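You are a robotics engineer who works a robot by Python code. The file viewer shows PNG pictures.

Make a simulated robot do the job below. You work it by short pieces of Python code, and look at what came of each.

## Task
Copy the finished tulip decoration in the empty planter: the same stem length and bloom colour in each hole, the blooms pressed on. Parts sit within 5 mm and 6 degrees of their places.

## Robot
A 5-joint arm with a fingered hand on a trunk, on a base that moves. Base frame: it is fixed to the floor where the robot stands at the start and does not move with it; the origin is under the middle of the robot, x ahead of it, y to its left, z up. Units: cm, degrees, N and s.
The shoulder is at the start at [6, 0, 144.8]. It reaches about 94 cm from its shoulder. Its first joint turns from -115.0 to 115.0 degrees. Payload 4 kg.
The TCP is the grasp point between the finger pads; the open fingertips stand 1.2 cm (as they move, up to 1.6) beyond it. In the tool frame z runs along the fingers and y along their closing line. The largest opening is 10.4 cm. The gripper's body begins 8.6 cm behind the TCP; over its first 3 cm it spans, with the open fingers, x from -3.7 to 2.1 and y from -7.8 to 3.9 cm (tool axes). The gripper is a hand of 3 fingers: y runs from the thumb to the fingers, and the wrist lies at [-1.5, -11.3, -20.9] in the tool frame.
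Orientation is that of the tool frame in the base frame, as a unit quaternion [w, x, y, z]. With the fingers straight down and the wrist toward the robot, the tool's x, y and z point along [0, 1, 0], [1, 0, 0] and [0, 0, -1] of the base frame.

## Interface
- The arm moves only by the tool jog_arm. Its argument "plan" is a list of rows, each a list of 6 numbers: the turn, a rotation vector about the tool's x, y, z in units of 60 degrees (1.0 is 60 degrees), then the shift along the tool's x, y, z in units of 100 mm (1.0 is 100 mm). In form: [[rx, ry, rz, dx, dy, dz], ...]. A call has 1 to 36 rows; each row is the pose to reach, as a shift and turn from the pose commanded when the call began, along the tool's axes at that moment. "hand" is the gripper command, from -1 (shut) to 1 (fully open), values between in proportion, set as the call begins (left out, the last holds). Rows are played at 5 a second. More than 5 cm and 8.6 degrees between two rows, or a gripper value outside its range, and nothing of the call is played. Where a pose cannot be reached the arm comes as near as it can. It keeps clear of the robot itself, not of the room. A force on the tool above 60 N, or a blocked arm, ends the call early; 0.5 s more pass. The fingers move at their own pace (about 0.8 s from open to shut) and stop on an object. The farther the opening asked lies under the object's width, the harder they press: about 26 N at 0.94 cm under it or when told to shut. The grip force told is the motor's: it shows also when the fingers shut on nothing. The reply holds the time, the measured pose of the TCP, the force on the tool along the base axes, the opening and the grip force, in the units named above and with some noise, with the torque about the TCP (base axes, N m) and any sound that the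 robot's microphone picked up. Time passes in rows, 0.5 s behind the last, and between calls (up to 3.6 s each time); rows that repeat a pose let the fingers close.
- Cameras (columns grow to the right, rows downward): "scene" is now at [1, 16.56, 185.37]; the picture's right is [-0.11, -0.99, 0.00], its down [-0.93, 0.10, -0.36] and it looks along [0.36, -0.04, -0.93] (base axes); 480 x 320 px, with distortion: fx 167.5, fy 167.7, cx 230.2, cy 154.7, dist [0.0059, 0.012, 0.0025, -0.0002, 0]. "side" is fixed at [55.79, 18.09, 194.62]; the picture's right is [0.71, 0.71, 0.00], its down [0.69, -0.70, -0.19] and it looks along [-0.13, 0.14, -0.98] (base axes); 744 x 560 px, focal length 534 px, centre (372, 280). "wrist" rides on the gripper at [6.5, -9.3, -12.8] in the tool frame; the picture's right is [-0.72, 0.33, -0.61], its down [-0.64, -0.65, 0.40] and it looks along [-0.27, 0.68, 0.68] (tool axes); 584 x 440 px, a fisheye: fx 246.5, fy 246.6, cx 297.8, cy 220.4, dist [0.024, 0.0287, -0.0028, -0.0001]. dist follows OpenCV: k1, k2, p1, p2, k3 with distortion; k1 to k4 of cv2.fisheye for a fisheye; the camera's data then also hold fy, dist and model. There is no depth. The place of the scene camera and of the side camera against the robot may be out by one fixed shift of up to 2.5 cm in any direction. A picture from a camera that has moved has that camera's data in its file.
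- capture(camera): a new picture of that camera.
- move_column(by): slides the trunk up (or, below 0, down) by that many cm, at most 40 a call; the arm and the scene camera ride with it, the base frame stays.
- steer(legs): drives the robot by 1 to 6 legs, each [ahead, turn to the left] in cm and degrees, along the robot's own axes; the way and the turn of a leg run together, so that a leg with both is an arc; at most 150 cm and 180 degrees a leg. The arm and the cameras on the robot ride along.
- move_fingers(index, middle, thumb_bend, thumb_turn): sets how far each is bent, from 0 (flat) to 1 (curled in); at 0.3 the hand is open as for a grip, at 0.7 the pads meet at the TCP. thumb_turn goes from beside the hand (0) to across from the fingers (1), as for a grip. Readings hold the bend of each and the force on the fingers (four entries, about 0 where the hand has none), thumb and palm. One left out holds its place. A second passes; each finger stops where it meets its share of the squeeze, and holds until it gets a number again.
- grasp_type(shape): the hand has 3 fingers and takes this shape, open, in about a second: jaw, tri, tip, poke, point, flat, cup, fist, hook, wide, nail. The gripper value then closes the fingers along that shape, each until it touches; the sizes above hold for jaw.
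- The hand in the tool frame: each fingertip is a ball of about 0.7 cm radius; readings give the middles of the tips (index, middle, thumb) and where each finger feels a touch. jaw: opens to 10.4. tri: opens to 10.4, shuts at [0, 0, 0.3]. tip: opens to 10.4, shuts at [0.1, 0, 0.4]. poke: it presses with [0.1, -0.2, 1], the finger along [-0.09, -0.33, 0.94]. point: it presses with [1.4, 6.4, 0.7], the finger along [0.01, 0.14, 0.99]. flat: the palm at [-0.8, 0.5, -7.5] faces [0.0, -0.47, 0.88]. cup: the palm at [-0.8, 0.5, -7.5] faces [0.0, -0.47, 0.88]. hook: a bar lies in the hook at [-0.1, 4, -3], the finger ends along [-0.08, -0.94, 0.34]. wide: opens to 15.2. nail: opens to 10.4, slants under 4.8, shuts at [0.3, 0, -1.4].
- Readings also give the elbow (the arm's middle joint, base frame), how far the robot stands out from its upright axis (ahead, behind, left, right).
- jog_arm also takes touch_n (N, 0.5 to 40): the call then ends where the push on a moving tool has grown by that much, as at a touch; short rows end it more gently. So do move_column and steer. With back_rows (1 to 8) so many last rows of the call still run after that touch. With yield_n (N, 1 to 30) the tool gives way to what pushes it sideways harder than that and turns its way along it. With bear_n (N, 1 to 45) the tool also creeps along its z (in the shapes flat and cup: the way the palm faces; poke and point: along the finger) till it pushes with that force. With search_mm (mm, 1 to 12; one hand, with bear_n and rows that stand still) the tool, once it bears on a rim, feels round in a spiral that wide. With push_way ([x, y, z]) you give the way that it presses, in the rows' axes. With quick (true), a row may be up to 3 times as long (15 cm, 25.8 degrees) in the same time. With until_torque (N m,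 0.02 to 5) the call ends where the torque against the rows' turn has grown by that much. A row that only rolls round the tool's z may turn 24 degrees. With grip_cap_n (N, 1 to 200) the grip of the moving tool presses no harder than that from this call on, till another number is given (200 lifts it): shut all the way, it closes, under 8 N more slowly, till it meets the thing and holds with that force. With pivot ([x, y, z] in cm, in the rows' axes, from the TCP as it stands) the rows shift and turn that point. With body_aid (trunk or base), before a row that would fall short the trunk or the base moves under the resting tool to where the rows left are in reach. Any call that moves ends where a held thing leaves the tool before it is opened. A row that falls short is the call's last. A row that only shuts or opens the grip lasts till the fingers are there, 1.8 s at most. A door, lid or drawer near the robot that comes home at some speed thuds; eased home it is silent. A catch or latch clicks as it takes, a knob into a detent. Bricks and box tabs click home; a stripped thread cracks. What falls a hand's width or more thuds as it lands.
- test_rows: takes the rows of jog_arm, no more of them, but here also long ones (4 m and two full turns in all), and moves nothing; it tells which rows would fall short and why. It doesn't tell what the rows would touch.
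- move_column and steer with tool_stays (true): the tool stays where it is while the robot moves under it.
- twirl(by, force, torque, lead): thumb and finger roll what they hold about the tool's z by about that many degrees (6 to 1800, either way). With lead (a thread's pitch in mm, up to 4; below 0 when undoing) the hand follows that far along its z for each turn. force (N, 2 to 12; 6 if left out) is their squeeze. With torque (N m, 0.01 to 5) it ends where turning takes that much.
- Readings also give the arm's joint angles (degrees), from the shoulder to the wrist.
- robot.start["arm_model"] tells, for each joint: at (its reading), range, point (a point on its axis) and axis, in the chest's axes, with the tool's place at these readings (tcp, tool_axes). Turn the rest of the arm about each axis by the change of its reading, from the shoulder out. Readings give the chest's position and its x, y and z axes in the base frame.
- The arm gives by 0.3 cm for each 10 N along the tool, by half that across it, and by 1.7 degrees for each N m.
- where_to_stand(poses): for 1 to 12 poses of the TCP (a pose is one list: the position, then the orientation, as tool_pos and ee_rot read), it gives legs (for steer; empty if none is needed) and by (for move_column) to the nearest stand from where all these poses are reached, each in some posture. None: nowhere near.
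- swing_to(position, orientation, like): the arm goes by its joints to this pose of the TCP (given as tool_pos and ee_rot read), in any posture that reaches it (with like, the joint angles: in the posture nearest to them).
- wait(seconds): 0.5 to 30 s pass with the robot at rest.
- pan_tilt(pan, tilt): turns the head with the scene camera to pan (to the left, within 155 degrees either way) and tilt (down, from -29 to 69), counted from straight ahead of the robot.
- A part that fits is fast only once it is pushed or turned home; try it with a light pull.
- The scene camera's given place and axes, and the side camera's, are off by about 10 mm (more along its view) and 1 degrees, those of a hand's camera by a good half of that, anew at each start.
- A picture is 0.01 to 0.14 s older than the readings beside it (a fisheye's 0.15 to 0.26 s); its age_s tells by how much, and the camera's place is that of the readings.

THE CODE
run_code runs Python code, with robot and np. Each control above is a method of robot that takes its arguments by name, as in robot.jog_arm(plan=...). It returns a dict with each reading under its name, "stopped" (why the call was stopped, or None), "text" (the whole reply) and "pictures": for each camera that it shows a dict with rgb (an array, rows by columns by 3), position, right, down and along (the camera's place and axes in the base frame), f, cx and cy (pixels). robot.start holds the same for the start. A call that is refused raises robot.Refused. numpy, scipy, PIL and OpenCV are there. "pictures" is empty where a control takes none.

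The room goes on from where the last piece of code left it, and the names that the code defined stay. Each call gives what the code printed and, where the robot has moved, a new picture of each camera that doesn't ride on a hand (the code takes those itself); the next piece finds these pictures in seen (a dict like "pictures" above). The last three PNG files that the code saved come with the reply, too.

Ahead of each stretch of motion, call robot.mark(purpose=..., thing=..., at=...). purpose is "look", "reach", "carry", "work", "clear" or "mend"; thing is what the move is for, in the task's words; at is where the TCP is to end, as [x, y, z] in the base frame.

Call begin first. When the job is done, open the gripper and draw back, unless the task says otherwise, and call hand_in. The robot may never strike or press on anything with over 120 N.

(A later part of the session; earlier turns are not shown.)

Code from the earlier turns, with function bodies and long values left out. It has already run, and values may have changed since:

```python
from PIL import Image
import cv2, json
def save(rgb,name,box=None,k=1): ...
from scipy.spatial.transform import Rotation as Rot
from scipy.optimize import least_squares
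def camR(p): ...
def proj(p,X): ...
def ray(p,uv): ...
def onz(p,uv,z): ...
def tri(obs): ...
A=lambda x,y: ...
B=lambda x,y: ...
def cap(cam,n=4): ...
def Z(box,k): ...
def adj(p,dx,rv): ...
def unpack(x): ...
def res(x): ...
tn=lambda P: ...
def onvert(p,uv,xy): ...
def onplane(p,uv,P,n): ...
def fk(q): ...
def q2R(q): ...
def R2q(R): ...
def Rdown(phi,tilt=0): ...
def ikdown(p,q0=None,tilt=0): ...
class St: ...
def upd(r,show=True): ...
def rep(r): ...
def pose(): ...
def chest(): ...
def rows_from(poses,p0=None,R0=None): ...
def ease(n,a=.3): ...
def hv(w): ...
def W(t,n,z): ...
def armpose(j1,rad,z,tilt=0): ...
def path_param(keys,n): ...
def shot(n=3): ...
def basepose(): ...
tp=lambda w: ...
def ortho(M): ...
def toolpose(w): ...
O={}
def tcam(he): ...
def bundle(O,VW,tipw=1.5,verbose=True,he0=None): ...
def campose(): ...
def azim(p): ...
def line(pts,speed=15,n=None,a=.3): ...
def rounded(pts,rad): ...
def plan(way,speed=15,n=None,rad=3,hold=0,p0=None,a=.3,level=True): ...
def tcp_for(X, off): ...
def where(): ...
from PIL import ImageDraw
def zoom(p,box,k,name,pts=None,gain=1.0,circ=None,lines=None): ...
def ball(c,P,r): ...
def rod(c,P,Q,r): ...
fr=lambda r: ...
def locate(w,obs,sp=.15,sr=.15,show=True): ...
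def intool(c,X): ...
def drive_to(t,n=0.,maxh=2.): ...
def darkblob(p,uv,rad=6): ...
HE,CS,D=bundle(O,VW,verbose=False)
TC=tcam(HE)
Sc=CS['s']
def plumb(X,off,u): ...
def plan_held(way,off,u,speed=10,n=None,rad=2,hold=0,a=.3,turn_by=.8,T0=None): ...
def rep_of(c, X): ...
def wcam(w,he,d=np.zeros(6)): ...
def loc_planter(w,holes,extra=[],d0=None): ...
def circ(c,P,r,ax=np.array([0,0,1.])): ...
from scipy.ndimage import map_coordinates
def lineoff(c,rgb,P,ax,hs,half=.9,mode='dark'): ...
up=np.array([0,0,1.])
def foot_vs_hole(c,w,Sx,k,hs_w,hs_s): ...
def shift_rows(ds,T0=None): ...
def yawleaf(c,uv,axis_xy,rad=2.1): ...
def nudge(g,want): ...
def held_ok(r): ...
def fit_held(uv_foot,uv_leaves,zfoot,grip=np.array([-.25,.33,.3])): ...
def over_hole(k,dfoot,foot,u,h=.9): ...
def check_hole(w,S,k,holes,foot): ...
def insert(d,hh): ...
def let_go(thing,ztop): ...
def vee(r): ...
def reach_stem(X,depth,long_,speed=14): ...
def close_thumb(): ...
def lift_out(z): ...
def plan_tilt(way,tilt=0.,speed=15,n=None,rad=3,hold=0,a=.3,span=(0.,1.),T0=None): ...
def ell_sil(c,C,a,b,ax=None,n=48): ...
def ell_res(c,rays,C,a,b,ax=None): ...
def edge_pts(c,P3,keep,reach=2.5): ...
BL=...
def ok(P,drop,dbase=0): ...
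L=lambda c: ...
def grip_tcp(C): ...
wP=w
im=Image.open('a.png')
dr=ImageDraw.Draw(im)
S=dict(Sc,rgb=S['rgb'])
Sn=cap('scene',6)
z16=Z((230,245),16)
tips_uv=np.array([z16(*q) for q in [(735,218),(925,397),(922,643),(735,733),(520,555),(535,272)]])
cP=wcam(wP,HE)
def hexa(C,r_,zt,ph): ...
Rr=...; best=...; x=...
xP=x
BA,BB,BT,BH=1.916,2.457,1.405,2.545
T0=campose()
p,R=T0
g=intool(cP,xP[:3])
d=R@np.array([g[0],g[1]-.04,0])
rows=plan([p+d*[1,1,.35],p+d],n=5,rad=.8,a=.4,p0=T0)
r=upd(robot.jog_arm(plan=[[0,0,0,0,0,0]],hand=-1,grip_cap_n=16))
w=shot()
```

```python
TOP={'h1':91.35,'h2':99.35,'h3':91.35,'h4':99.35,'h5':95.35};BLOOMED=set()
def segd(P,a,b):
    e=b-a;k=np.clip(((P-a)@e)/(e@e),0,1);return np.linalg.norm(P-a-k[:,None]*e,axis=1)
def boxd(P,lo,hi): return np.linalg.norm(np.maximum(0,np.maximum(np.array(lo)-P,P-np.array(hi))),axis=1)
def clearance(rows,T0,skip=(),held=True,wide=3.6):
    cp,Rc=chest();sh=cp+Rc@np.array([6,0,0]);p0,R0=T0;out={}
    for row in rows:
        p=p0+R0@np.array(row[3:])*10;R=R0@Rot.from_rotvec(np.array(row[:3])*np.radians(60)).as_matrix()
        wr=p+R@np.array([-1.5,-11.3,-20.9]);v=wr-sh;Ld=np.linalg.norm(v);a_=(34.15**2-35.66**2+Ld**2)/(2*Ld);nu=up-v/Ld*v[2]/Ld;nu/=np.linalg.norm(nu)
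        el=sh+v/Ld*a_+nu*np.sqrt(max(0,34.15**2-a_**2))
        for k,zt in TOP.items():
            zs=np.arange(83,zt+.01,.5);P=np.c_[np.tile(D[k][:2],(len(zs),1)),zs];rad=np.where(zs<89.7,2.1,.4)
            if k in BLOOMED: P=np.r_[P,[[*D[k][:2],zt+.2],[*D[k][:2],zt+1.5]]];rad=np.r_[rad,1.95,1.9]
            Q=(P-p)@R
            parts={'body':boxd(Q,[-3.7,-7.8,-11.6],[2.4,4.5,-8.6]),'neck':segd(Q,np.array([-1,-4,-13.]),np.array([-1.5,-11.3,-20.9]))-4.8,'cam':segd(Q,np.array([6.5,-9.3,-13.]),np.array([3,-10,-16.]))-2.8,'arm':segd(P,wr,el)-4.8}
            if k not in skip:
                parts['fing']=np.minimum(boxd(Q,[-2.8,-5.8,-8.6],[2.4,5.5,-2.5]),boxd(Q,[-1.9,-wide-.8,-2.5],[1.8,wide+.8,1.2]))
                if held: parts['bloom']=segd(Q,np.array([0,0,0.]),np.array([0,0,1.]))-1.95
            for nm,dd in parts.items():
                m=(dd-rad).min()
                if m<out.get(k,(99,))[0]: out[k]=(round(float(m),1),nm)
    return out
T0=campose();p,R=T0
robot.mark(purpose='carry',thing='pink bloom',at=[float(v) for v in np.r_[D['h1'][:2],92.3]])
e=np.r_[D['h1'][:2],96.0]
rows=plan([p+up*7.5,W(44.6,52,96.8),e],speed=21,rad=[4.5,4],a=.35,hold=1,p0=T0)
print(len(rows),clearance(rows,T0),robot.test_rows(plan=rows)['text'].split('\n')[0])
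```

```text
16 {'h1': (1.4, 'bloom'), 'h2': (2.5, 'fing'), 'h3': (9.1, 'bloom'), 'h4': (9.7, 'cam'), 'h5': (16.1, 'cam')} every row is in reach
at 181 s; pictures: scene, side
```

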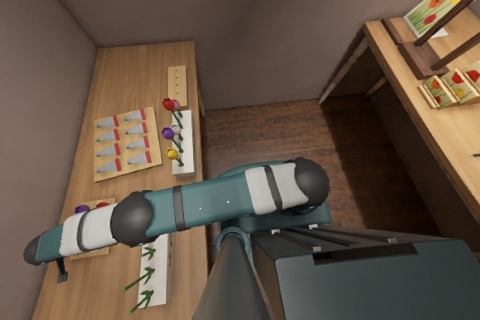

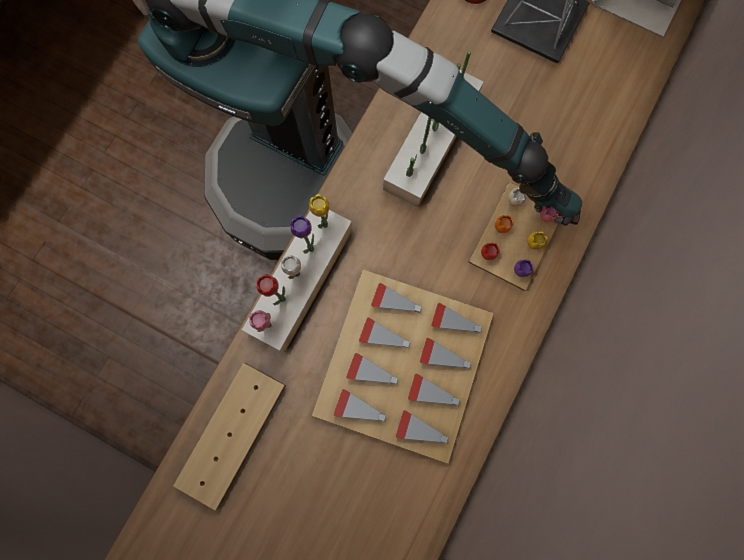

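```python
r=upd(robot.jog_arm(plan=rows));fr(r)
w=shot();S=cap('side',6);S=dict(Sc,rgb=S['rgb']);where()
c0=wcam(w,HE)
zoom(c0,(130,150,360,370),5,'a.png',gain=1.2,lines=[proj(TC,ell_sil(TC,np.array([0,0,.65]),BA,BB))]+rod(c0,D['h1'],D['h1']+up*8.4,.35),pts=proj(c0,[D['h1'],D['h2'],D['pFR'],D['pBR']]))
zoom(S,(380,115,460,210),10,'b.png',gain=1.2,lines=rod(S,D['h1'],D['h1']+up*8.4,.35));
```

```text
t=184.0 stopped: None | tcp [30.99 55.28 95.88] tn [44.071 45.541 95.88 ] az -0.82 z [ 0.003  0.    -1.   ] | F [-0.3, 1.2, -0.2] M [0.0, -0.01, 0.02] | w 3.03 16.1
{'shape': 'tri', 'bend': [0.59, 0.6, 0.57, 1.0], 'finger forces': [7.4, 6.4, 0.0, 0.0, 13.9, 0.0], 'fingertips': [[0.93, 2.13, 0.47], [-0.99, 2.01, 0.35], [-0.02, -2.41, 0.28]], 'touch': [[0.75, 1.68, 0.33], [-0.87, 1.56, 0.49], [0.1, -1.82, 0.28]]}
cam tcp [44.087 45.634 95.944] az -0.98 (ideal -1.02) tilt t,n [-0.091  0.084]
at 184 s; pictures: scene, side, a.png, b.png
```

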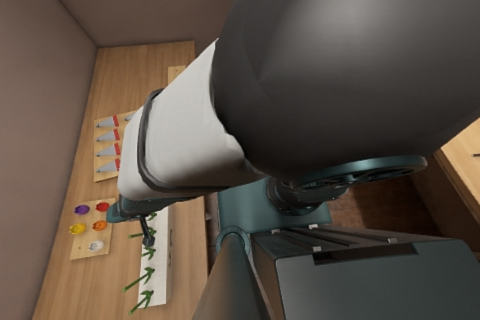

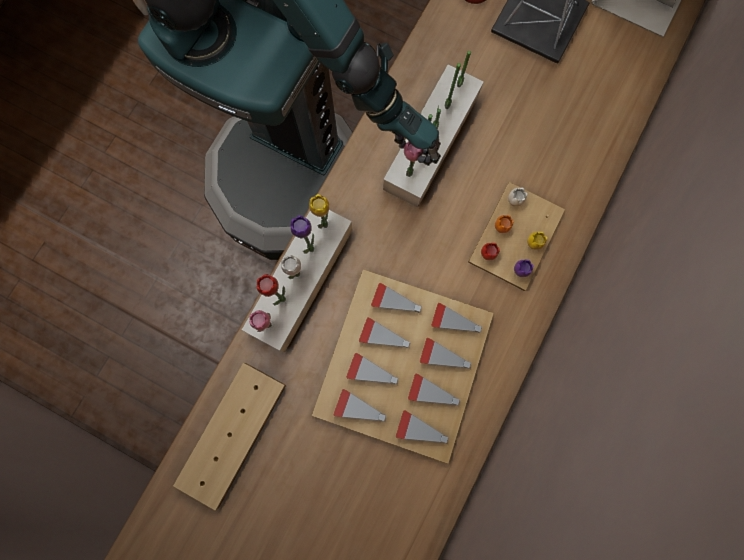

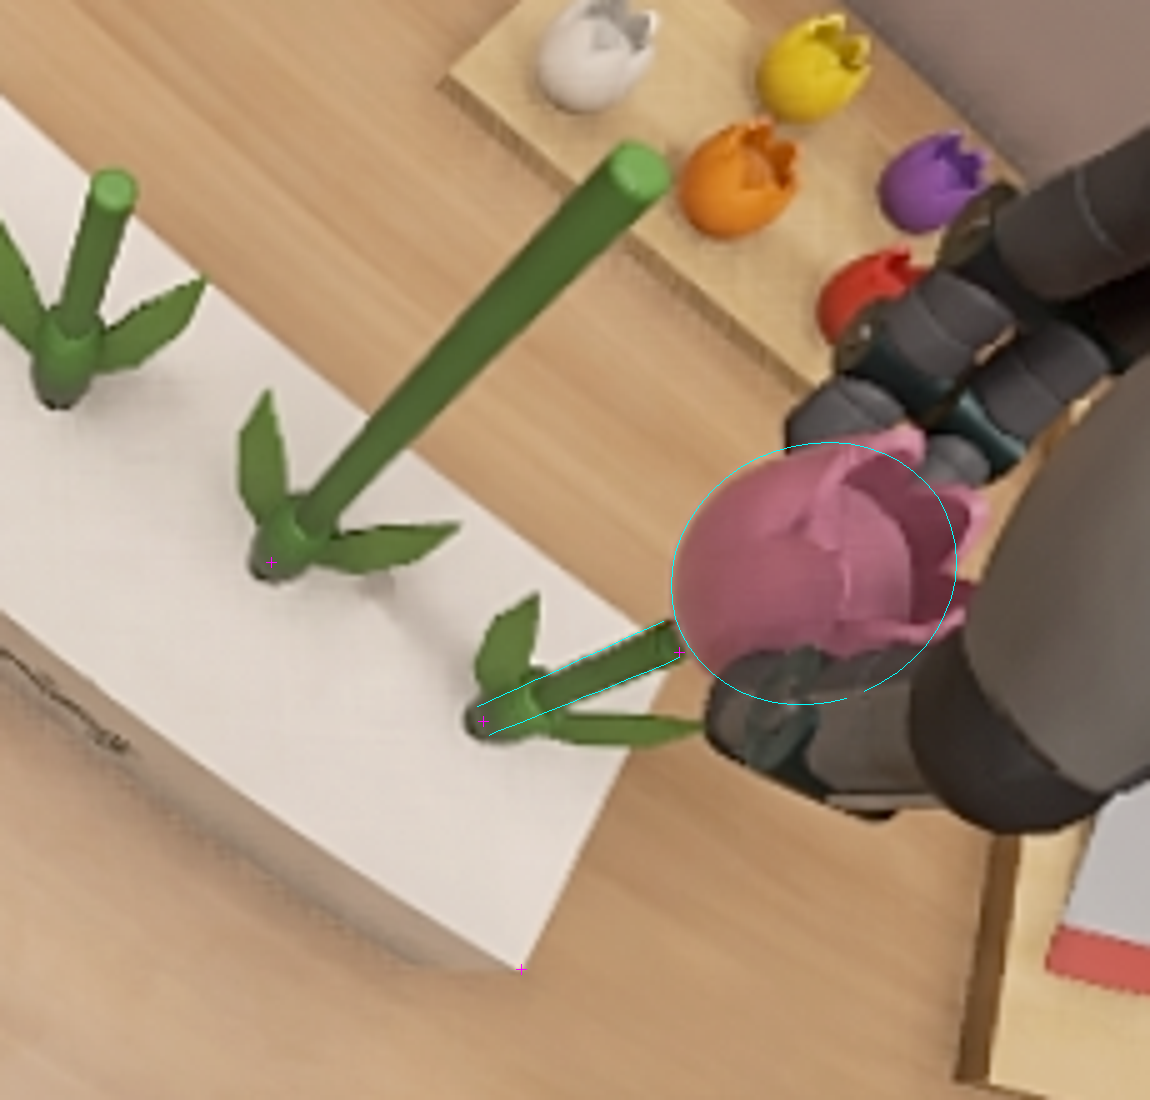

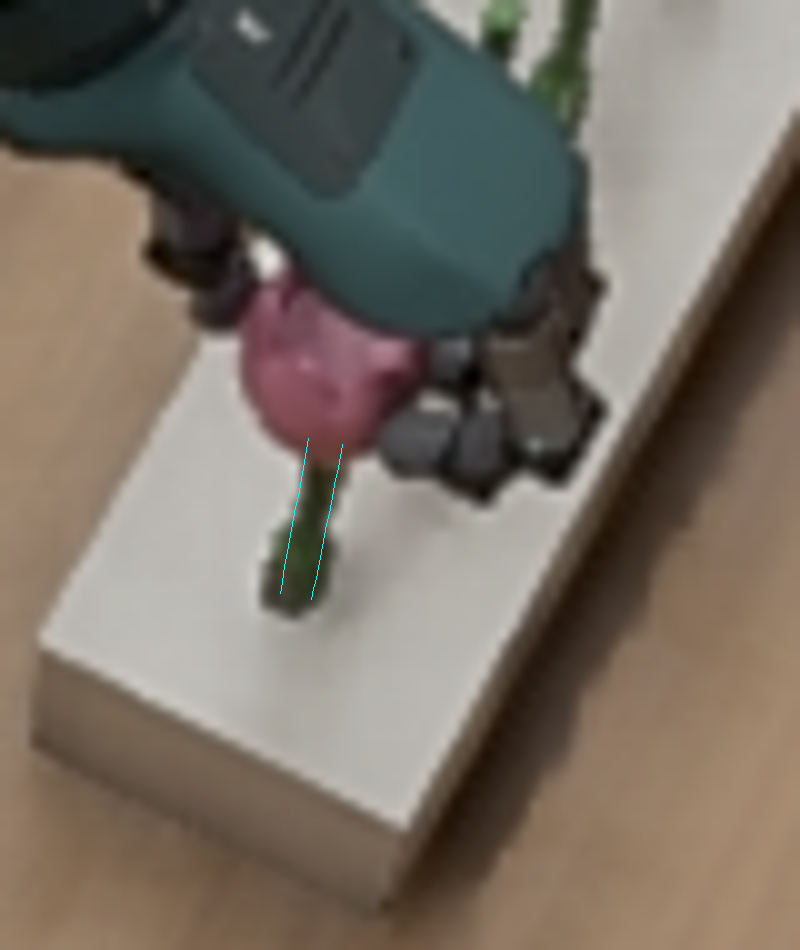

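```python
def grid_zoom(c,box,k,name,**kw):
    im=zoom(c,box,k,None,**kw);dr=ImageDraw.Draw(im)
    for x_ in range(0,im.width,100): dr.text((x_+2,0),str(x_),fill=(255,255,255));dr.line([(x_,0),(x_,6)],fill=(255,255,255))
    for y_ in range(0,im.height,100): dr.text((8,y_-4),str(y_),fill=(255,255,255));dr.line([(0,y_),(6,y_)],fill=(255,255,255))
    im.save(name)
zb=Z((250,222),12)
grid_zoom(w,(250,222,340,302),12,'a.png',gain=1.3)
zoom(S,(530,200,565,230),20,'b.png',gain=1.2);
```

```text
at 184 s; pictures: a.png, b.png
```

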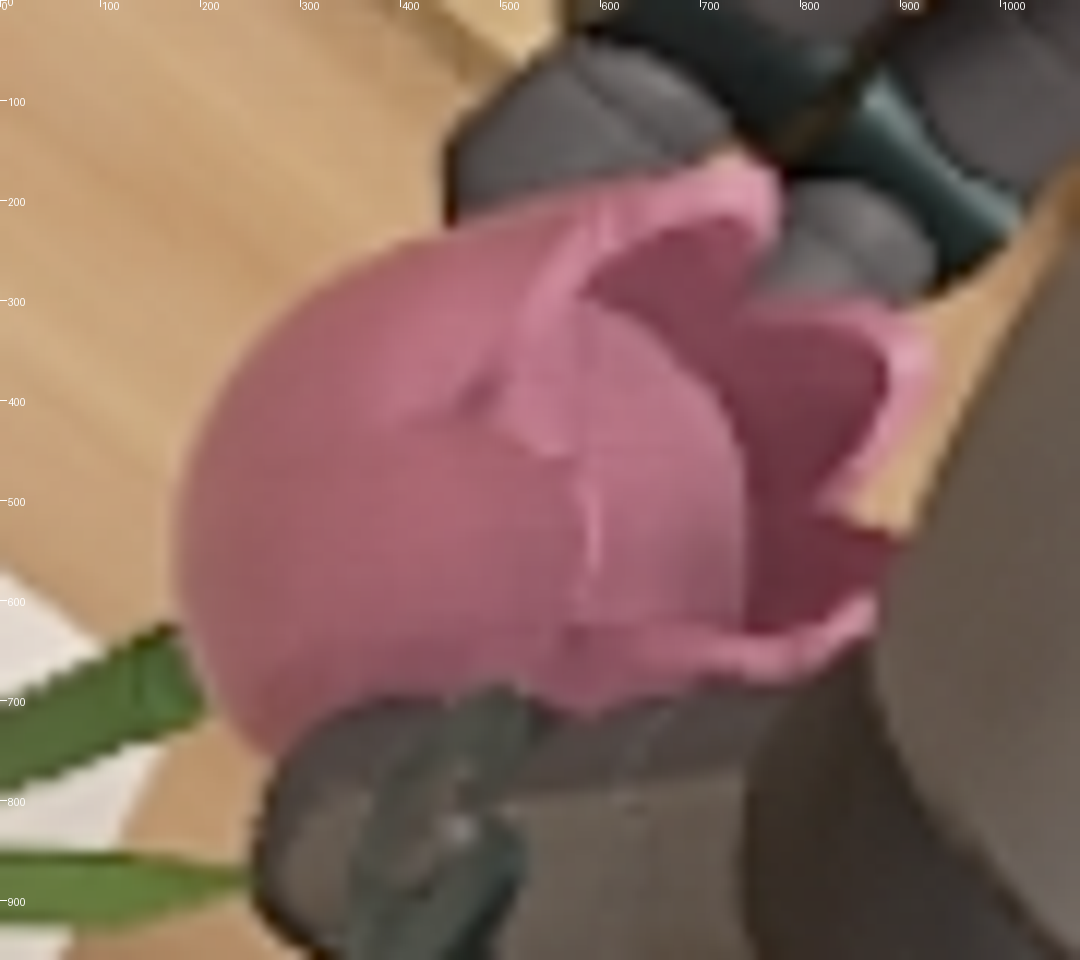

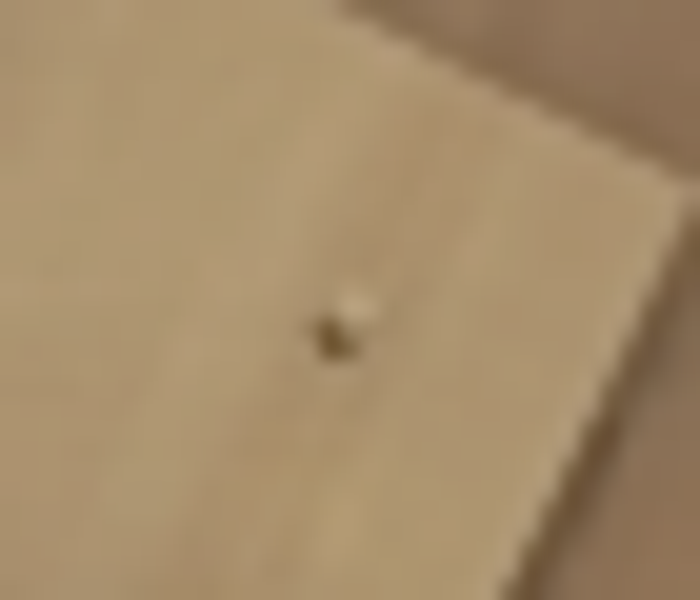

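```python
def loc_edges(w,sp=.2,sr=.2,show=True):
    c=wcam(w,HE);im=w['rgb'].astype(float);dd=np.zeros(6)
    edges=[(D['pFL'],D['pFR']),(D['pFR'],D['pBR']),(D['pBR'],D['pBL']),(D['pBL'],D['pFL'])];mid=sum(e[0] for e in edges)/4
    for it in range(3):
        obs=[];s=np.arange(-4,4.01,.1)*(1 if it==0 else .7)
        for a,b in edges:
            n_=int(np.linalg.norm(b-a)/.5);e=(b-a)/np.linalg.norm(b-a);o_=np.cross(e,up);o_*=np.sign(o_@(a-mid))
            for k in np.linspace(.04,.96,n_):
                P=a+k*(b-a);q,q2,q3=proj(c,[P,P+e*.1,P+o_*.1]);tg=q2-q;m=np.array([tg[1],-tg[0]])/np.linalg.norm(tg);m*=np.sign(m@(q3-q))
                if not(8<q[0]<575 and 8<q[1]<431) or np.hypot(q[0]-297.8,q[1]-220.4)>270: continue
                pts=q+s[:,None]*m;v=np.stack([map_coordinates(im[...,j],[pts[:,1],pts[:,0]],order=1) for j in range(3)],1)
                vi,vo=v[:8].mean(0),v[-8:].mean(0)
                if vi[2]<.8*vi[0] or vi.mean()<130 or vi[2]-vo[2]<25 or vo[1]>vo[0]-5 or vo[0]<95 or vo[1]<.62*vo[0] or vo[2]>vo[1]: continue
                fr_=(v[:,2]-vo[2])/(vi[2]-vo[2]);i=np.where((fr_[:-1]>=.5)&(fr_[1:]<.5))[0]
                if len(i)!=1: continue
                obs.append((P,e,q+m*(s[i[0]]+(fr_[i[0]]-.5)/(fr_[i[0]]-fr_[i[0]+1])*(s[1]-s[0]))))
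        P=np.array([o[0] for o in obs]);E_=np.array([o[1] for o in obs]);U=np.array([o[2] for o in obs])
        def f(d):
            c_=wcam(w,HE,d);q=proj(c_,P);tg=proj(c_,P+E_*.1)-q;tg/=np.linalg.norm(tg,axis=1)[:,None]
            return np.r_[((U-q)[:,0]*tg[:,1]-(U-q)[:,1]*tg[:,0])/.8,d[:3]/sp,d[3:]/np.radians(sr)]
        o=least_squares(f,dd,loss='soft_l1',x_scale='jac');dd=o.x;c=wcam(w,HE,dd)
    if show: print('edges',len(obs),'shift',tn(dd[:3]),'rot',np.degrees(dd[3:]),'res px %.2f'%(np.median(np.abs(o.fun[:-6]))*.8))
    return c
def stem_top(k,views):
    """sideways offsets of stem k at its top from line fits; views: (camera, heights above the hole)"""
    A=[];b=[];H=TOP[k]-D[k][2]
    for c,hs in views:
        o,a=lineoff(c,c['rgb'],D[k],up,hs,half=1.0,mode='green')
        if c.get('model')!='fisheye': o=o-(onz(Sc,O[k]['s'],D[k][2])-D[k])@a
        est=o*(H+2)/(np.array(hs)+2);print('  ',np.round(est,2),tn(a)[:2]);A.append(a[:2]);b.append(np.median(est))
    d=np.linalg.lstsq(np.array(A),np.array(b),rcond=None)[0];return np.r_[D[k][:2]+d,TOP[k]]
def fit_bloom(w,c,S,tips_uv,x0=None,mask=None):
    """bloom centre and downward axis in the tool frame"""
    p,R=c['T'];T_=dict(TC,rgb=w['rgb']);x=np.array([0,0,.65,0,0,0.]) if x0 is None else x0.copy()
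    axis=lambda x:np.array([x[3],x[4],1.])/np.linalg.norm([x[3],x[4],1.])
    def tipsat(x):
        u=axis(x);a=np.array([1.,0,0]);a-=u*(a@u);a/=np.linalg.norm(a);b=np.cross(u,a)
        return np.array([x[:3]-u*BH+BT*(a*np.cos(x[5]+j*np.pi/3)+b*np.sin(x[5]+j*np.pi/3)) for j in range(6)])
    tips_uv=np.array(tips_uv)
    for it in range(3):
        P3=ell_sil(T_,x[:3],BA,BB,axis(x),n=90);uvp=proj(T_,P3)
        uv=edge_pts(T_,P3,((P3-x[:3])@axis(x)>-.05)&(uvp[:,1]<282)&(uvp[:,0]<288),reach=2.5 if it==0 else 1.5);Rr=np.array([ray(T_,q) for q in uv])
        Rs=np.zeros((0,3))
        if S is not None:
            Cw=p+R@x[:3];P3s=ell_sil(S,Cw,BA,BB,R@axis(x));loc=(P3s-Cw)@R
            uvs=edge_pts(S,P3s,(loc[:,2]>-.05)&(loc[:,1]<1.0)&((loc[:,1]>-1.75)|(loc[:,0]<-.7)),reach=1.5)
            if len(uvs): Rs=np.array([ray(S,q) for q in uvs])
        def f(x):
            q=proj(T_,tipsat(x));e=np.array([(q-t_)[np.linalg.norm(q-t_,axis=1).argmin()] for t_ in tips_uv]).ravel()
            rs=ell_res(S,Rs,p+R@x[:3],BA,BB,R@axis(x))/.2 if len(Rs) else []
            return np.r_[ell_res(T_,Rr,x[:3],BA,BB,axis(x))/.04,rs,e/.7,x[0]/.15,(x[1]+.05)/.15,(x[2]-ZG)/.15,x[3]/.12,x[4]/.12]
        o=min((least_squares(f,np.r_[x[:5],ph],loss='soft_l1') for ph in (0,.35,.7)),key=lambda o:o.cost);x=o.x
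    print('centre',x[:3],'lean',np.degrees(x[3:5]),'yaw %.0f'%(np.degrees(x[5])%60),'n',len(Rr),len(Rs),'sil %.3f'%(np.std(o.fun[:len(Rr)])*.04),'side %.2f'%(np.mean(o.fun[len(Rr):len(Rr)+len(Rs)])*.2 if len(Rs) else 0),'tips',np.round(o.fun[len(Rr)+len(Rs):-5]*.7,1))
    zoom(T_,(250,222,340,302),10,'a.png',gain=1.3,lines=[proj(T_,ell_sil(T_,x[:3],BA,BB,axis(x)))],pts=np.r_[proj(T_,tipsat(x)),uv])
    return x[:3],axis(x),x
ZG=.7
c=loc_edges(w)
Sst=cap('side',6)
C,u,xb=fit_bloom(w,c,S,[zb(*q) for q in [(752,185),(912,350),(770,665),(592,530),(590,225)]])
Xs=stem_top('h1',[(c,np.linspace(5.2,7.4,6)),(S,np.linspace(4.6,6.2,5))]);print('stem top',tn(Xs),'tool',intool(c,Xs),'mouth',C+u*2.0)
print('by the top face',intool(c,onz(c,zb(185,668),91.35)))
p,R=c['T'];zoom(S,(400,135,430,180),20,'b.png',gain=1.2,lines=[proj(S,ell_sil(S,p+R@C,BA,BB,R@u))]+rod(S,D['h1'],Xs,.35));
```

```text
edges 129 shift [ 0.003 -0.033  0.06 ] rot [ 0.038 -0.368 -0.034] res px 0.13
centre [-0.053 -0.095  0.68 ] lean [-0.721  2.547] yaw 3 n 24 13 sil 0.021 side -0.01 tips [ 0.1  0.6  0.4 -0.3  0.2 -0.1 -0.1 -2.1 -0.3  2.8]
   [-0.77 -0.69 -0.35 -0.1  -0.09 -0.09] [0.827 0.562]
   [ 0.09  0.03  0.05  0.1  -0.17] [-0.293 -0.956]
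stem top [43.795 45.613 91.35 ] tool [-0.282 -0.019  4.655] mouth [-0.079 -0.007  2.678]
by the top face [-0.089  0.042  4.655]
at 184 s; pictures: a.png, b.png
```

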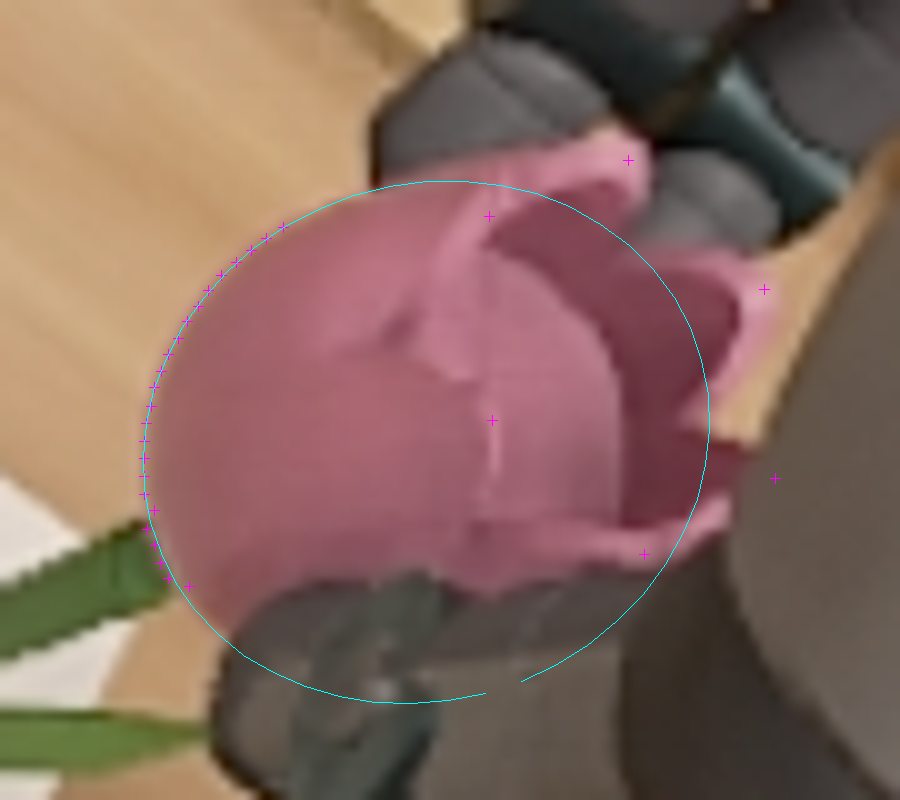

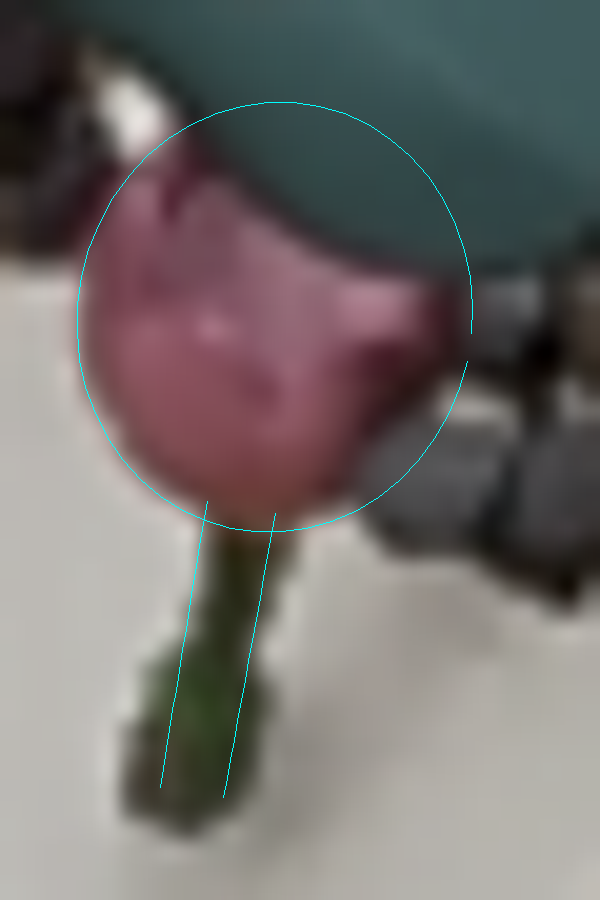

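```python
T0=campose();p,R=T0;z_start=p[2]
robot.mark(purpose='work',thing='pink bloom',at=[float(v) for v in np.r_[D['h1'][:2],92.2]])
hs=[.4,.9,1.4,1.75]+list(np.arange(2.0,4.45,.2))
r=upd(robot.jog_arm(plan=shift_rows([-up*h for h in hs],T0),touch_n=5));fr(r);print(r['text'].split('head pan')[1])
w=shot();p,R=where();print('went down',z_start-p[2])
zoom(w,(190,205,360,335),7,'a.png',gain=1.3,lines=[proj(TC,ell_sil(TC,C,BA,BB,u))]);
```

```text
t=187.4 stopped: stopped in row 15: the force on the tool changed by as much as was asked; the commanded pose now lies on the row's line, as far along as the tool got | tcp [30.93 55.26 92.66] tn [44.069 45.478 92.66 ] az -0.82 z [ 0.003  0.    -1.   ] | F [0.4, 0.1, 3.2] M [0.0, -0.01, 0.02] | w 3.02 15.7
{'shape': 'tri', 'bend': [0.6, 0.6, 0.58, 1.0], 'finger forces': [8.0, 7.2, 0.0, 0.0, 14.7, 0.0], 'fingertips': [[0.93, 2.13, 0.47], [-0.99, 2.01, 0.35], [-0.09, -2.4, 0.27]], 'touch': [[0.79, 1.72, 0.38], [-0.79, 1.55, 0.45], [0.0, -1.87, 0.3]]}
, tilt: [-6.2, 68.8]
heard: snap
stopped in row 15: the force on the tool changed by as much as was asked; the commanded pose now lies on the row's line, as far along as the tool got
cam tcp [44.158 45.596 92.591] az -0.94 (ideal -0.94) tilt t,n [ 0.075 -0.005]
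went down 3.353221076556835
at 187 s; pictures: scene, side, a.png
```

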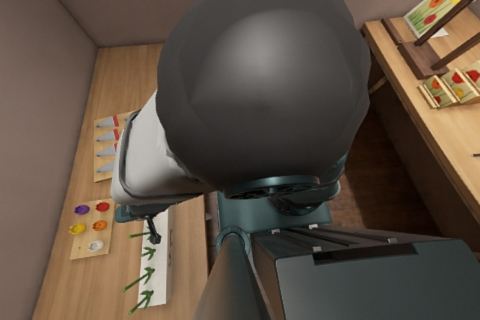

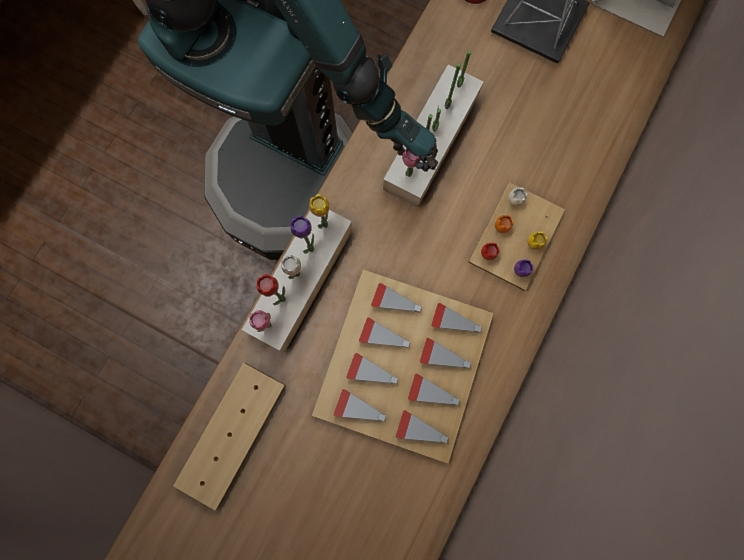

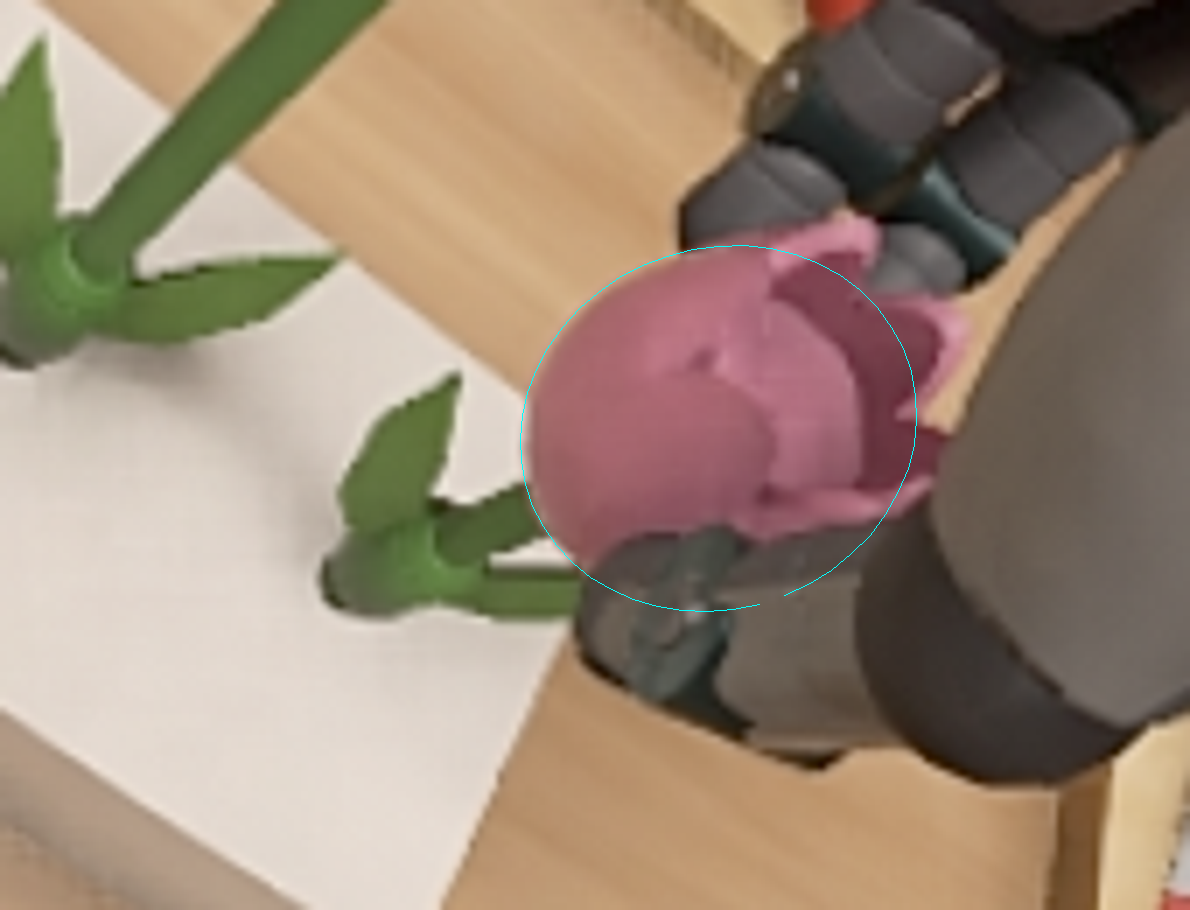

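```python
def tail(r): return r['text'].split('head pan')[1].split('\n',1)[1:]
T0=campose();z1=T0[0][2]
r=upd(robot.jog_arm(plan=shift_rows([-up*h for h in (.12,.24,.36,.48,.6)],T0),touch_n=8));fr(r);print(tail(r))
w2=shot();p,R=where();print('went down',z1-p[2])
zoom(w2,(190,205,360,335),7,'a.png',gain=1.3,lines=[proj(TC,ell_sil(TC,C,BA,BB,u))]);
```

```text
t=189.1 stopped: stopped in row 5: the force on the tool changed by as much as was asked; the commanded pose now lies on the row's line, as far along as the tool got | tcp [30.94 55.28 92.66] tn [44.085 45.494 92.66 ] az -0.82 z [ 0.004  0.002 -1.   ] | F [-0.1, 0.4, 3.8] M [0.01, -0.01, 0.01] | w 2.98 15.3
{'shape': 'tri', 'bend': [0.6, 0.6, 0.57, 1.0], 'finger forces': [8.9, 6.7, 0.1, 0.0, 15.4, 0.0], 'fingertips': [[0.86, 2.12, 0.36], [-0.99, 1.98, 0.32], [0.04, -2.43, 0.31]], 'touch': [[0.72, 1.77, 0.42], [-0.81, 1.67, 0.43], [0.1, -1.96, 0.27]]}
["stopped in row 5: the force on the tool changed by as much as was asked; the commanded pose now lies on the row's line, as far along as the tool got"]
cam tcp [44.167 45.608 92.591] az -0.95 (ideal -0.92) tilt t,n [0.094 0.138]
went down -0.0006158935405409238
at 189 s; pictures: scene, side, a.png
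```

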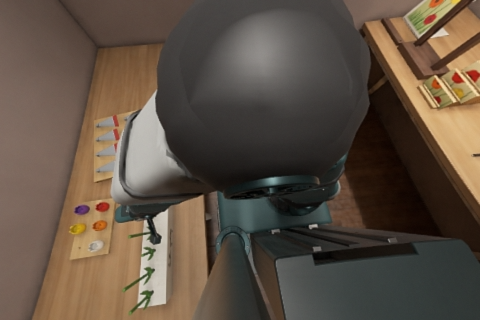

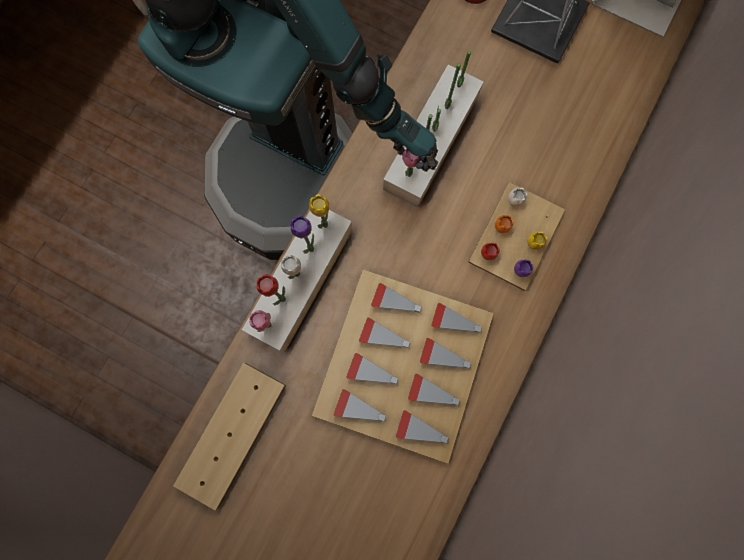

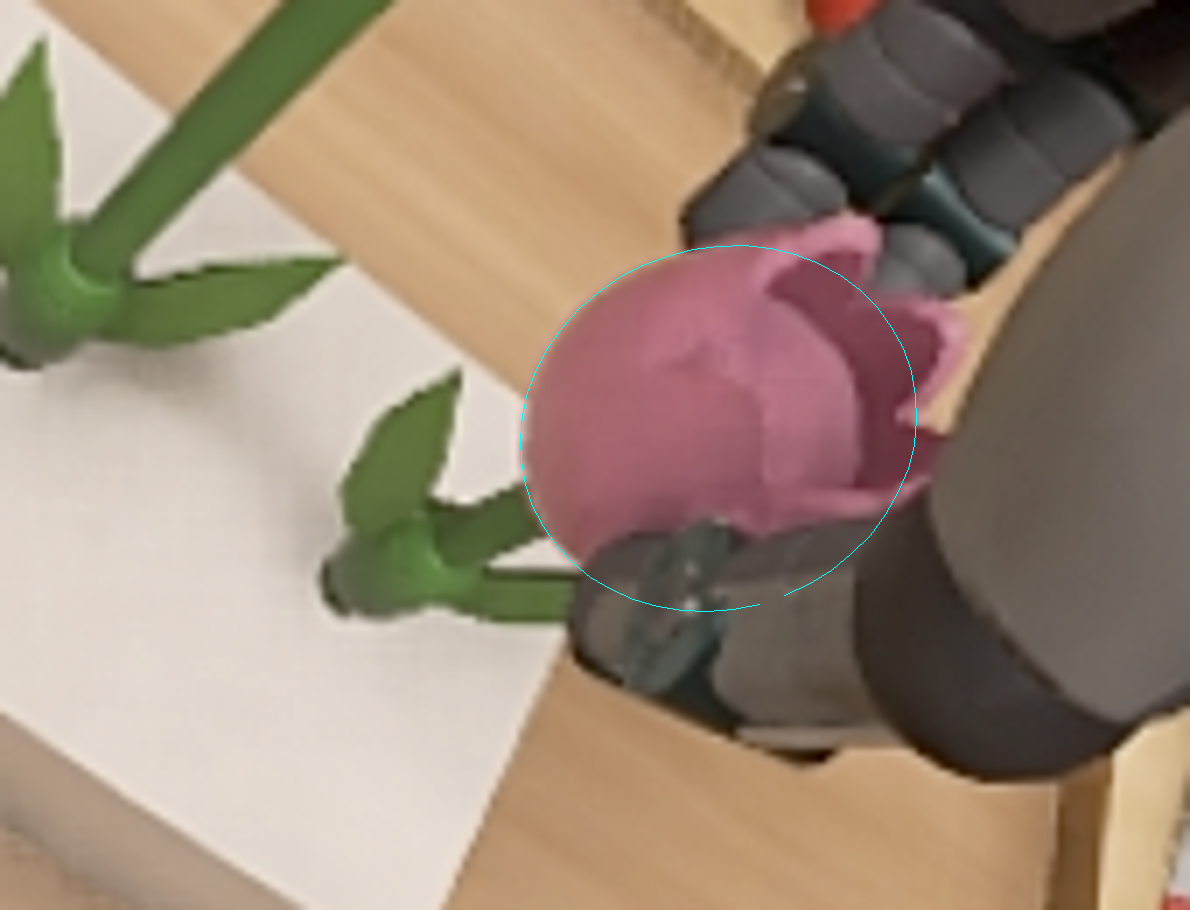

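```python
T0=campose();z1=T0[0][2]
r=upd(robot.jog_arm(plan=shift_rows([up*h for h in (.15,.3,.45,.6,.6)],T0),touch_n=7));fr(r);print(tail(r))
w3=shot();p,R=where();print('went up',p[2]-z1)
a=zoom(w2,(215,240,315,315),6,None,gain=1.3);b=zoom(w3,(215,240,315,315),6,None,gain=1.3)
im=Image.new('RGB',(a.width*2,a.height));im.paste(a,(0,0));im.paste(b,(a.width,0));im.save('a.png')
```

```text
t=190.3 stopped: None | tcp [30.89 55.19 93.14] tn [44.013 45.42  93.14 ] az -0.82 z [ 0.004  0.002 -1.   ] | F [0.6, 0.3, 0.4] M [0.0, -0.03, 0.03] | w 2.97 16.2
{'shape': 'tri', 'bend': [0.59, 0.6, 0.58, 1.0], 'finger forces': [8.7, 6.8, 0.0, 0.1, 14.8, 0.0], 'fingertips': [[0.86, 2.12, 0.36], [-0.99, 1.98, 0.32], [0.04, -2.43, 0.31]], 'touch': [[0.77, 1.72, 0.35], [-0.82, 1.57, 0.42], [0.14, -1.93, 0.27]]}
[]
cam tcp [44.045 45.576 93.17 ] az -1.01 (ideal -1.08) tilt t,n [0.008 0.196]
went up 0.5791147926632618
at 190 s; pictures: scene, side, a.png
```

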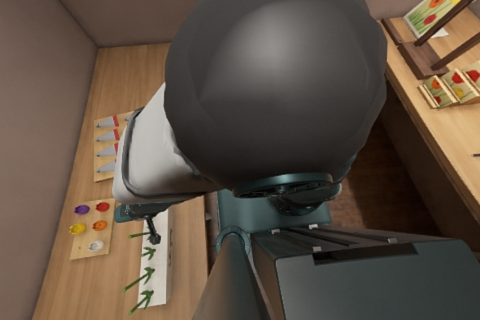

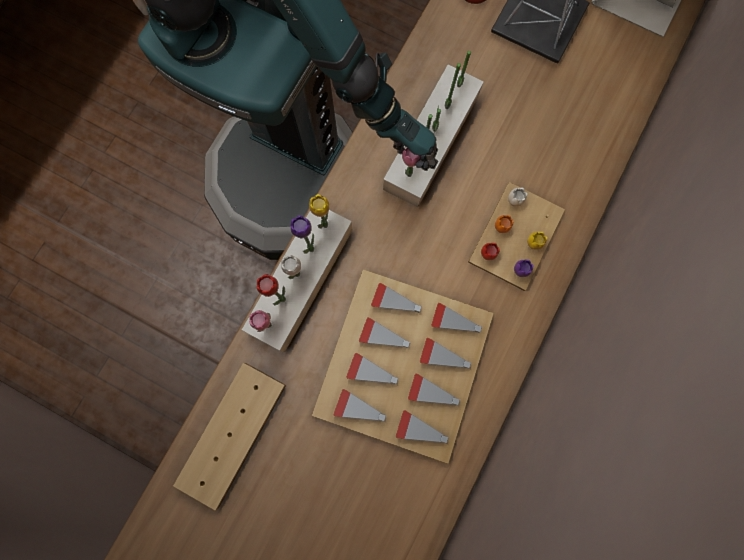

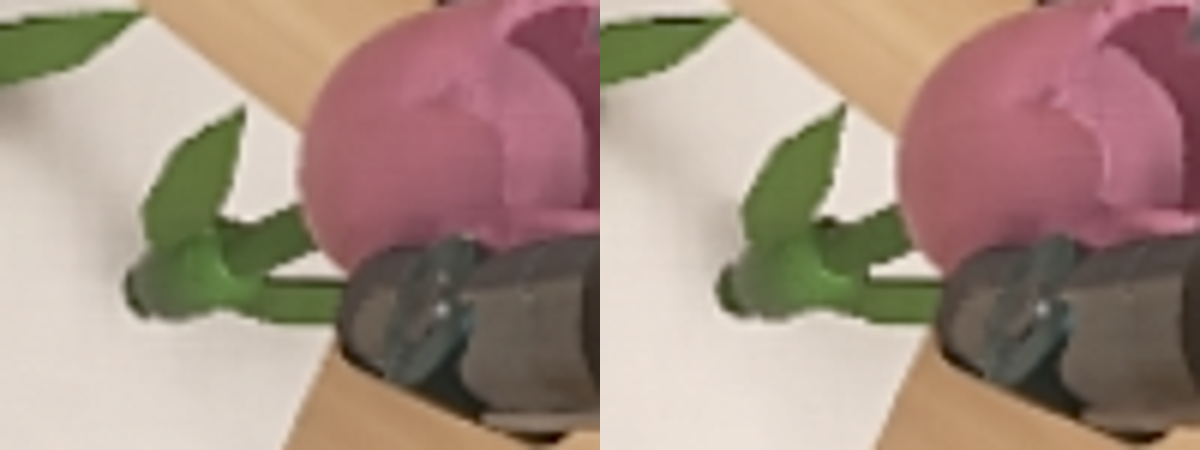

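```python
c2=loc_edges(w2);c3=loc_edges(w3)
print('camera moved',tn(c3['position']-c2['position']))
def shift_px(a,b,box):
    A=a['rgb'].astype(np.float32).mean(2);B=b['rgb'].astype(np.float32).mean(2);yy,xx=np.mgrid[box[1]:box[3],box[0]:box[2]]
    f=lambda s:(map_coordinates(B,[yy+s[1],xx+s[0]],order=3)*s[2]-A[yy,xx]).ravel()
    return least_squares(f,[0,0,1.],diff_step=None,x_scale=[1,1,.01],jac='3-point').x[:2] if False else least_squares(f,[.01,.01,1.],diff_step=[1,1,1e-3]).x[:2]
def shift_cv(a,b,box):
    A=a['rgb'].astype(np.float32).mean(2)[box[1]:box[3],box[0]:box[2]];B=b['rgb'].astype(np.float32).mean(2)[box[1]-4:box[3]+4,box[0]-4:box[2]+4]
    k=8;m=cv2.matchTemplate(cv2.resize(B,None,fx=k,fy=k,interpolation=cv2.INTER_CUBIC),cv2.resize(A,None,fx=k,fy=k,interpolation=cv2.INTER_CUBIC),cv2.TM_CCOEFF_NORMED)
    return np.array(cv2.minMaxLoc(m)[3])/k-4
for nm,box,z_ in [('h1 leaf',(236,256,260,276),88.5),('h2 leaf',(212,238,240,256),88.5)]:
    uv=((box[0]+box[2])/2,(box[1]+box[3])/2);X=onz(c2,uv,z_)
    print(nm,'seen',shift_cv(w2,w3,box),'if it stood still',proj(c3,X)[0]-uv)
```

```text
edges 110 shift [-0.052 -0.058  0.06 ] rot [-0.022 -0.227 -0.026] res px 0.07
edges 113 shift [ 0.068 -0.096 -0.185] rot [-0.036 -0.215 -0.004] res px 0.09
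camera moved [ 0.028 -0.076  0.314]
h1 leaf seen [-0.125 -0.125] if it stood still [-1.572  0.378]
h2 leaf seen [-1.625  0.625] if it stood still [-1.265  0.653]
at 190 s; pictures: none, as the robot has not moved
```

```python
T0=campose();d=W(.08,.07,0)
r=upd(robot.jog_arm(plan=shift_rows([d*.5-up*.3,d-up*.56],T0)));fr(r)
BLOOMED.add('h1')
def go_bloom(name,frm,tside=0.,speed=22):
    """let go of the tulip frm and go on to just above the bloom name"""
    T0=campose();p,R=T0;q=tn(p);e=grip_tcp(BL[name]+W(-.08,0,0));e[2]=84.3;qe=tn(e)
    way=[p+up*5.2,W(q[0]+(qe[0]-q[0])*.2+tside,54.5,q[2]+5.0),e+up*3.5+W(0,-1.5,0),e]
    rows=[[0.]*6]+plan(way,speed=speed,rad=[1.5,5,2.5],a=.35,hold=1,p0=T0)
    print(len(rows),clearance(rows,T0,skip=(frm,),held=False),robot.test_rows(plan=rows)['text'].split('\n')[0])
    P=[p+R@np.array(x[3:])*10 for x in rows];print('thumb over own bloom',[np.round(tn(x)[1:]-q[1:],1).tolist() for x in P[:8]])
    return rows
rows=go_bloom('yellow','h1')
```

```text
t=191.0 stopped: None | tcp [31.07 55.36 92.87] tn [44.125 45.641 92.87 ] az -0.82 z [ 0.004  0.002 -1.   ] | F [-0.7, -0.3, 2.0] M [-0.02, 0.06, -0.01] | w 2.98 15.6
{'shape': 'tri', 'bend': [0.6, 0.6, 0.58, 1.0], 'finger forces': [8.7, 6.6, 0.0, 0.0, 15.3, 0.1], 'fingertips': [[0.86, 2.12, 0.36], [-0.99, 1.98, 0.32], [0.04, -2.43, 0.31]], 'touch': [[0.74, 1.69, 0.41], [-0.82, 1.55, 0.42], [0.07, -1.87, 0.23]]}
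16 {'h1': (6.5, 'body'), 'h2': (2.5, 'fing'), 'h3': (8.2, 'fing'), 'h4': (11.9, 'cam'), 'h5': (18.8, 'cam')} every row is in reach
thumb over own bloom [[0.0, 0.0], [0.0, 0.3], [0.0, 1.5], [0.0, 3.7], [2.4, 5.1], [6.6, 4.9], [10.9, 3.9], [14.9, 2.2]]
at 191 s; pictures: scene, side
```

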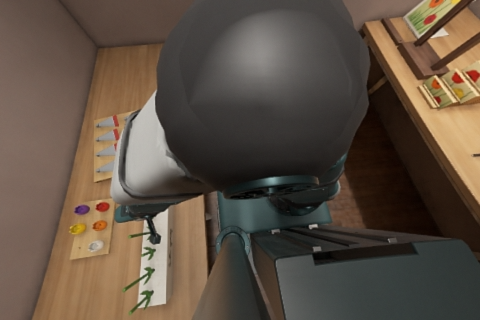

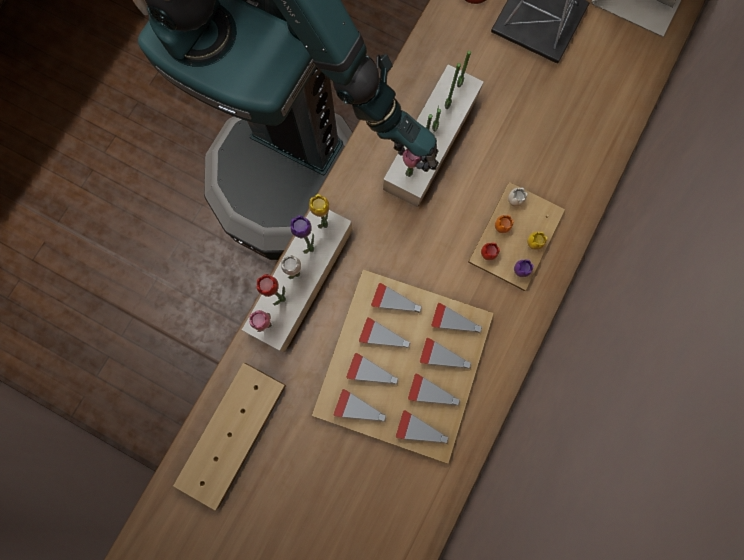

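```python
def go_bloom(name,frm,tside=0.,speed=21,rise=6.0):
    T0=campose();p,R=T0;q=tn(p);e=grip_tcp(BL[name]+W(-.08,0,0));e[2]=84.3;qe=tn(e)
    way=[p+up*rise,W(q[0]+(qe[0]-q[0])*.2+tside,54.5,q[2]+rise-.6),e+up*3.5+W(0,-1.5,0),e]
    rows=[[0.]*6]+plan(way,speed=speed,rad=[1.8,5,2.5],a=.35,hold=1,p0=T0)
    print(len(rows),clearance(rows,T0,skip=(frm,),held=False),robot.test_rows(plan=rows)['text'].split('\n')[0])
    P=[p+R@np.array(x[3:])*10 for x in rows];print('start',[np.round(tn(x)-q,1).tolist() for x in P[:8]])
    return rows
rows=go_bloom('yellow','h1')
robot.mark(purpose='reach',thing='yellow bloom',at=[float(v) for v in np.r_[BL['yellow'][:2],79.9]])
r=upd(robot.jog_arm(plan=rows,hand=hv(5.9)));fr(r);print(tail(r))
w=shot();S=cap('side',6);S=dict(Sc,rgb=S['rgb']);where()
def see_bloom(w,S,name):
    c=wcam(w,HE);x=np.r_[BL[name][:2],79.16]
    for it in range(3):
        P3=ell_sil(c,x,BA,BB,n=72);uvp=proj(c,P3)
        uv=edge_pts(c,P3,(P3[:,2]<x[2]+.05)&~((uvp[:,0]>259)&(uvp[:,1]>288)),reach=3 if it==0 else 1.5);Rr=np.array([ray(c,q) for q in uv])
        o=least_squares(lambda x:np.r_[ell_res(c,Rr,x,BA,BB)/.03,(x[2]-79.16)/.05],x,loss='soft_l1');x=o.x
    g=intool(c,x);print(name,tn(x),'in tool',g,len(Rr),'sil %.3f'%(np.std(o.fun[:-1])*.03))
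    zoom(c,(200,200,350,340),6,'a.png',gain=1.2,lines=[proj(c,ell_sil(c,x,BA,BB))]+[ball(TC,t,.65) for t in w['tips']],pts=uv)
    return g
g=see_bloom(w,S,'yellow')
zoom(S,(385,120,450,205),10,'b.png',gain=1.2,lines=[proj(S,ell_sil(S,np.r_[D['h1'][:2],91.95],BA,BB))]);
```

```text
17 {'h1': (6.5, 'body'), 'h2': (2.5, 'fing'), 'h3': (8.2, 'fing'), 'h4': (12.2, 'cam'), 'h5': (18.9, 'cam')} every row is in reach
start [[0.0, 0.0, 0.0], [0.0, 0.0, 0.3], [0.0, 0.0, 1.3], [0.0, 0.0, 3.2], [0.0, 0.9, 5.8], [0.1, 4.7, 5.7], [0.2, 8.8, 4.9], [0.3, 12.8, 3.5]]
t=195.4 stopped: None | tcp [60.57 65.26 84.16] tn [45.149 76.741 84.16 ] az 0.17 z [-0.003 -0.    -1.   ] | F [0.2, -0.3, -0.5] M [-0.01, -0.01, 0.01] | w 5.9 0.0
{'shape': 'tri', 'bend': [0.48, 0.47, 0.47, 1.0], 'finger forces': [0.1, 0.0, 0.0, 0.1, 0.0, 0.1], 'fingertips': [[0.8, 3.6, 0.47], [-0.89, 3.71, 0.42], [0.01, -3.9, 0.35]]}
[]
cam tcp [45.213 76.865 84.074] az 0.12 (ideal 0.24) tilt t,n [ 0.074 -0.297]
yellow [45.029 76.913 79.147] in tool [-0.191  0.072  4.926] 20 sil 0.029
at 195 s; pictures: scene, side, a.png, b.png
```

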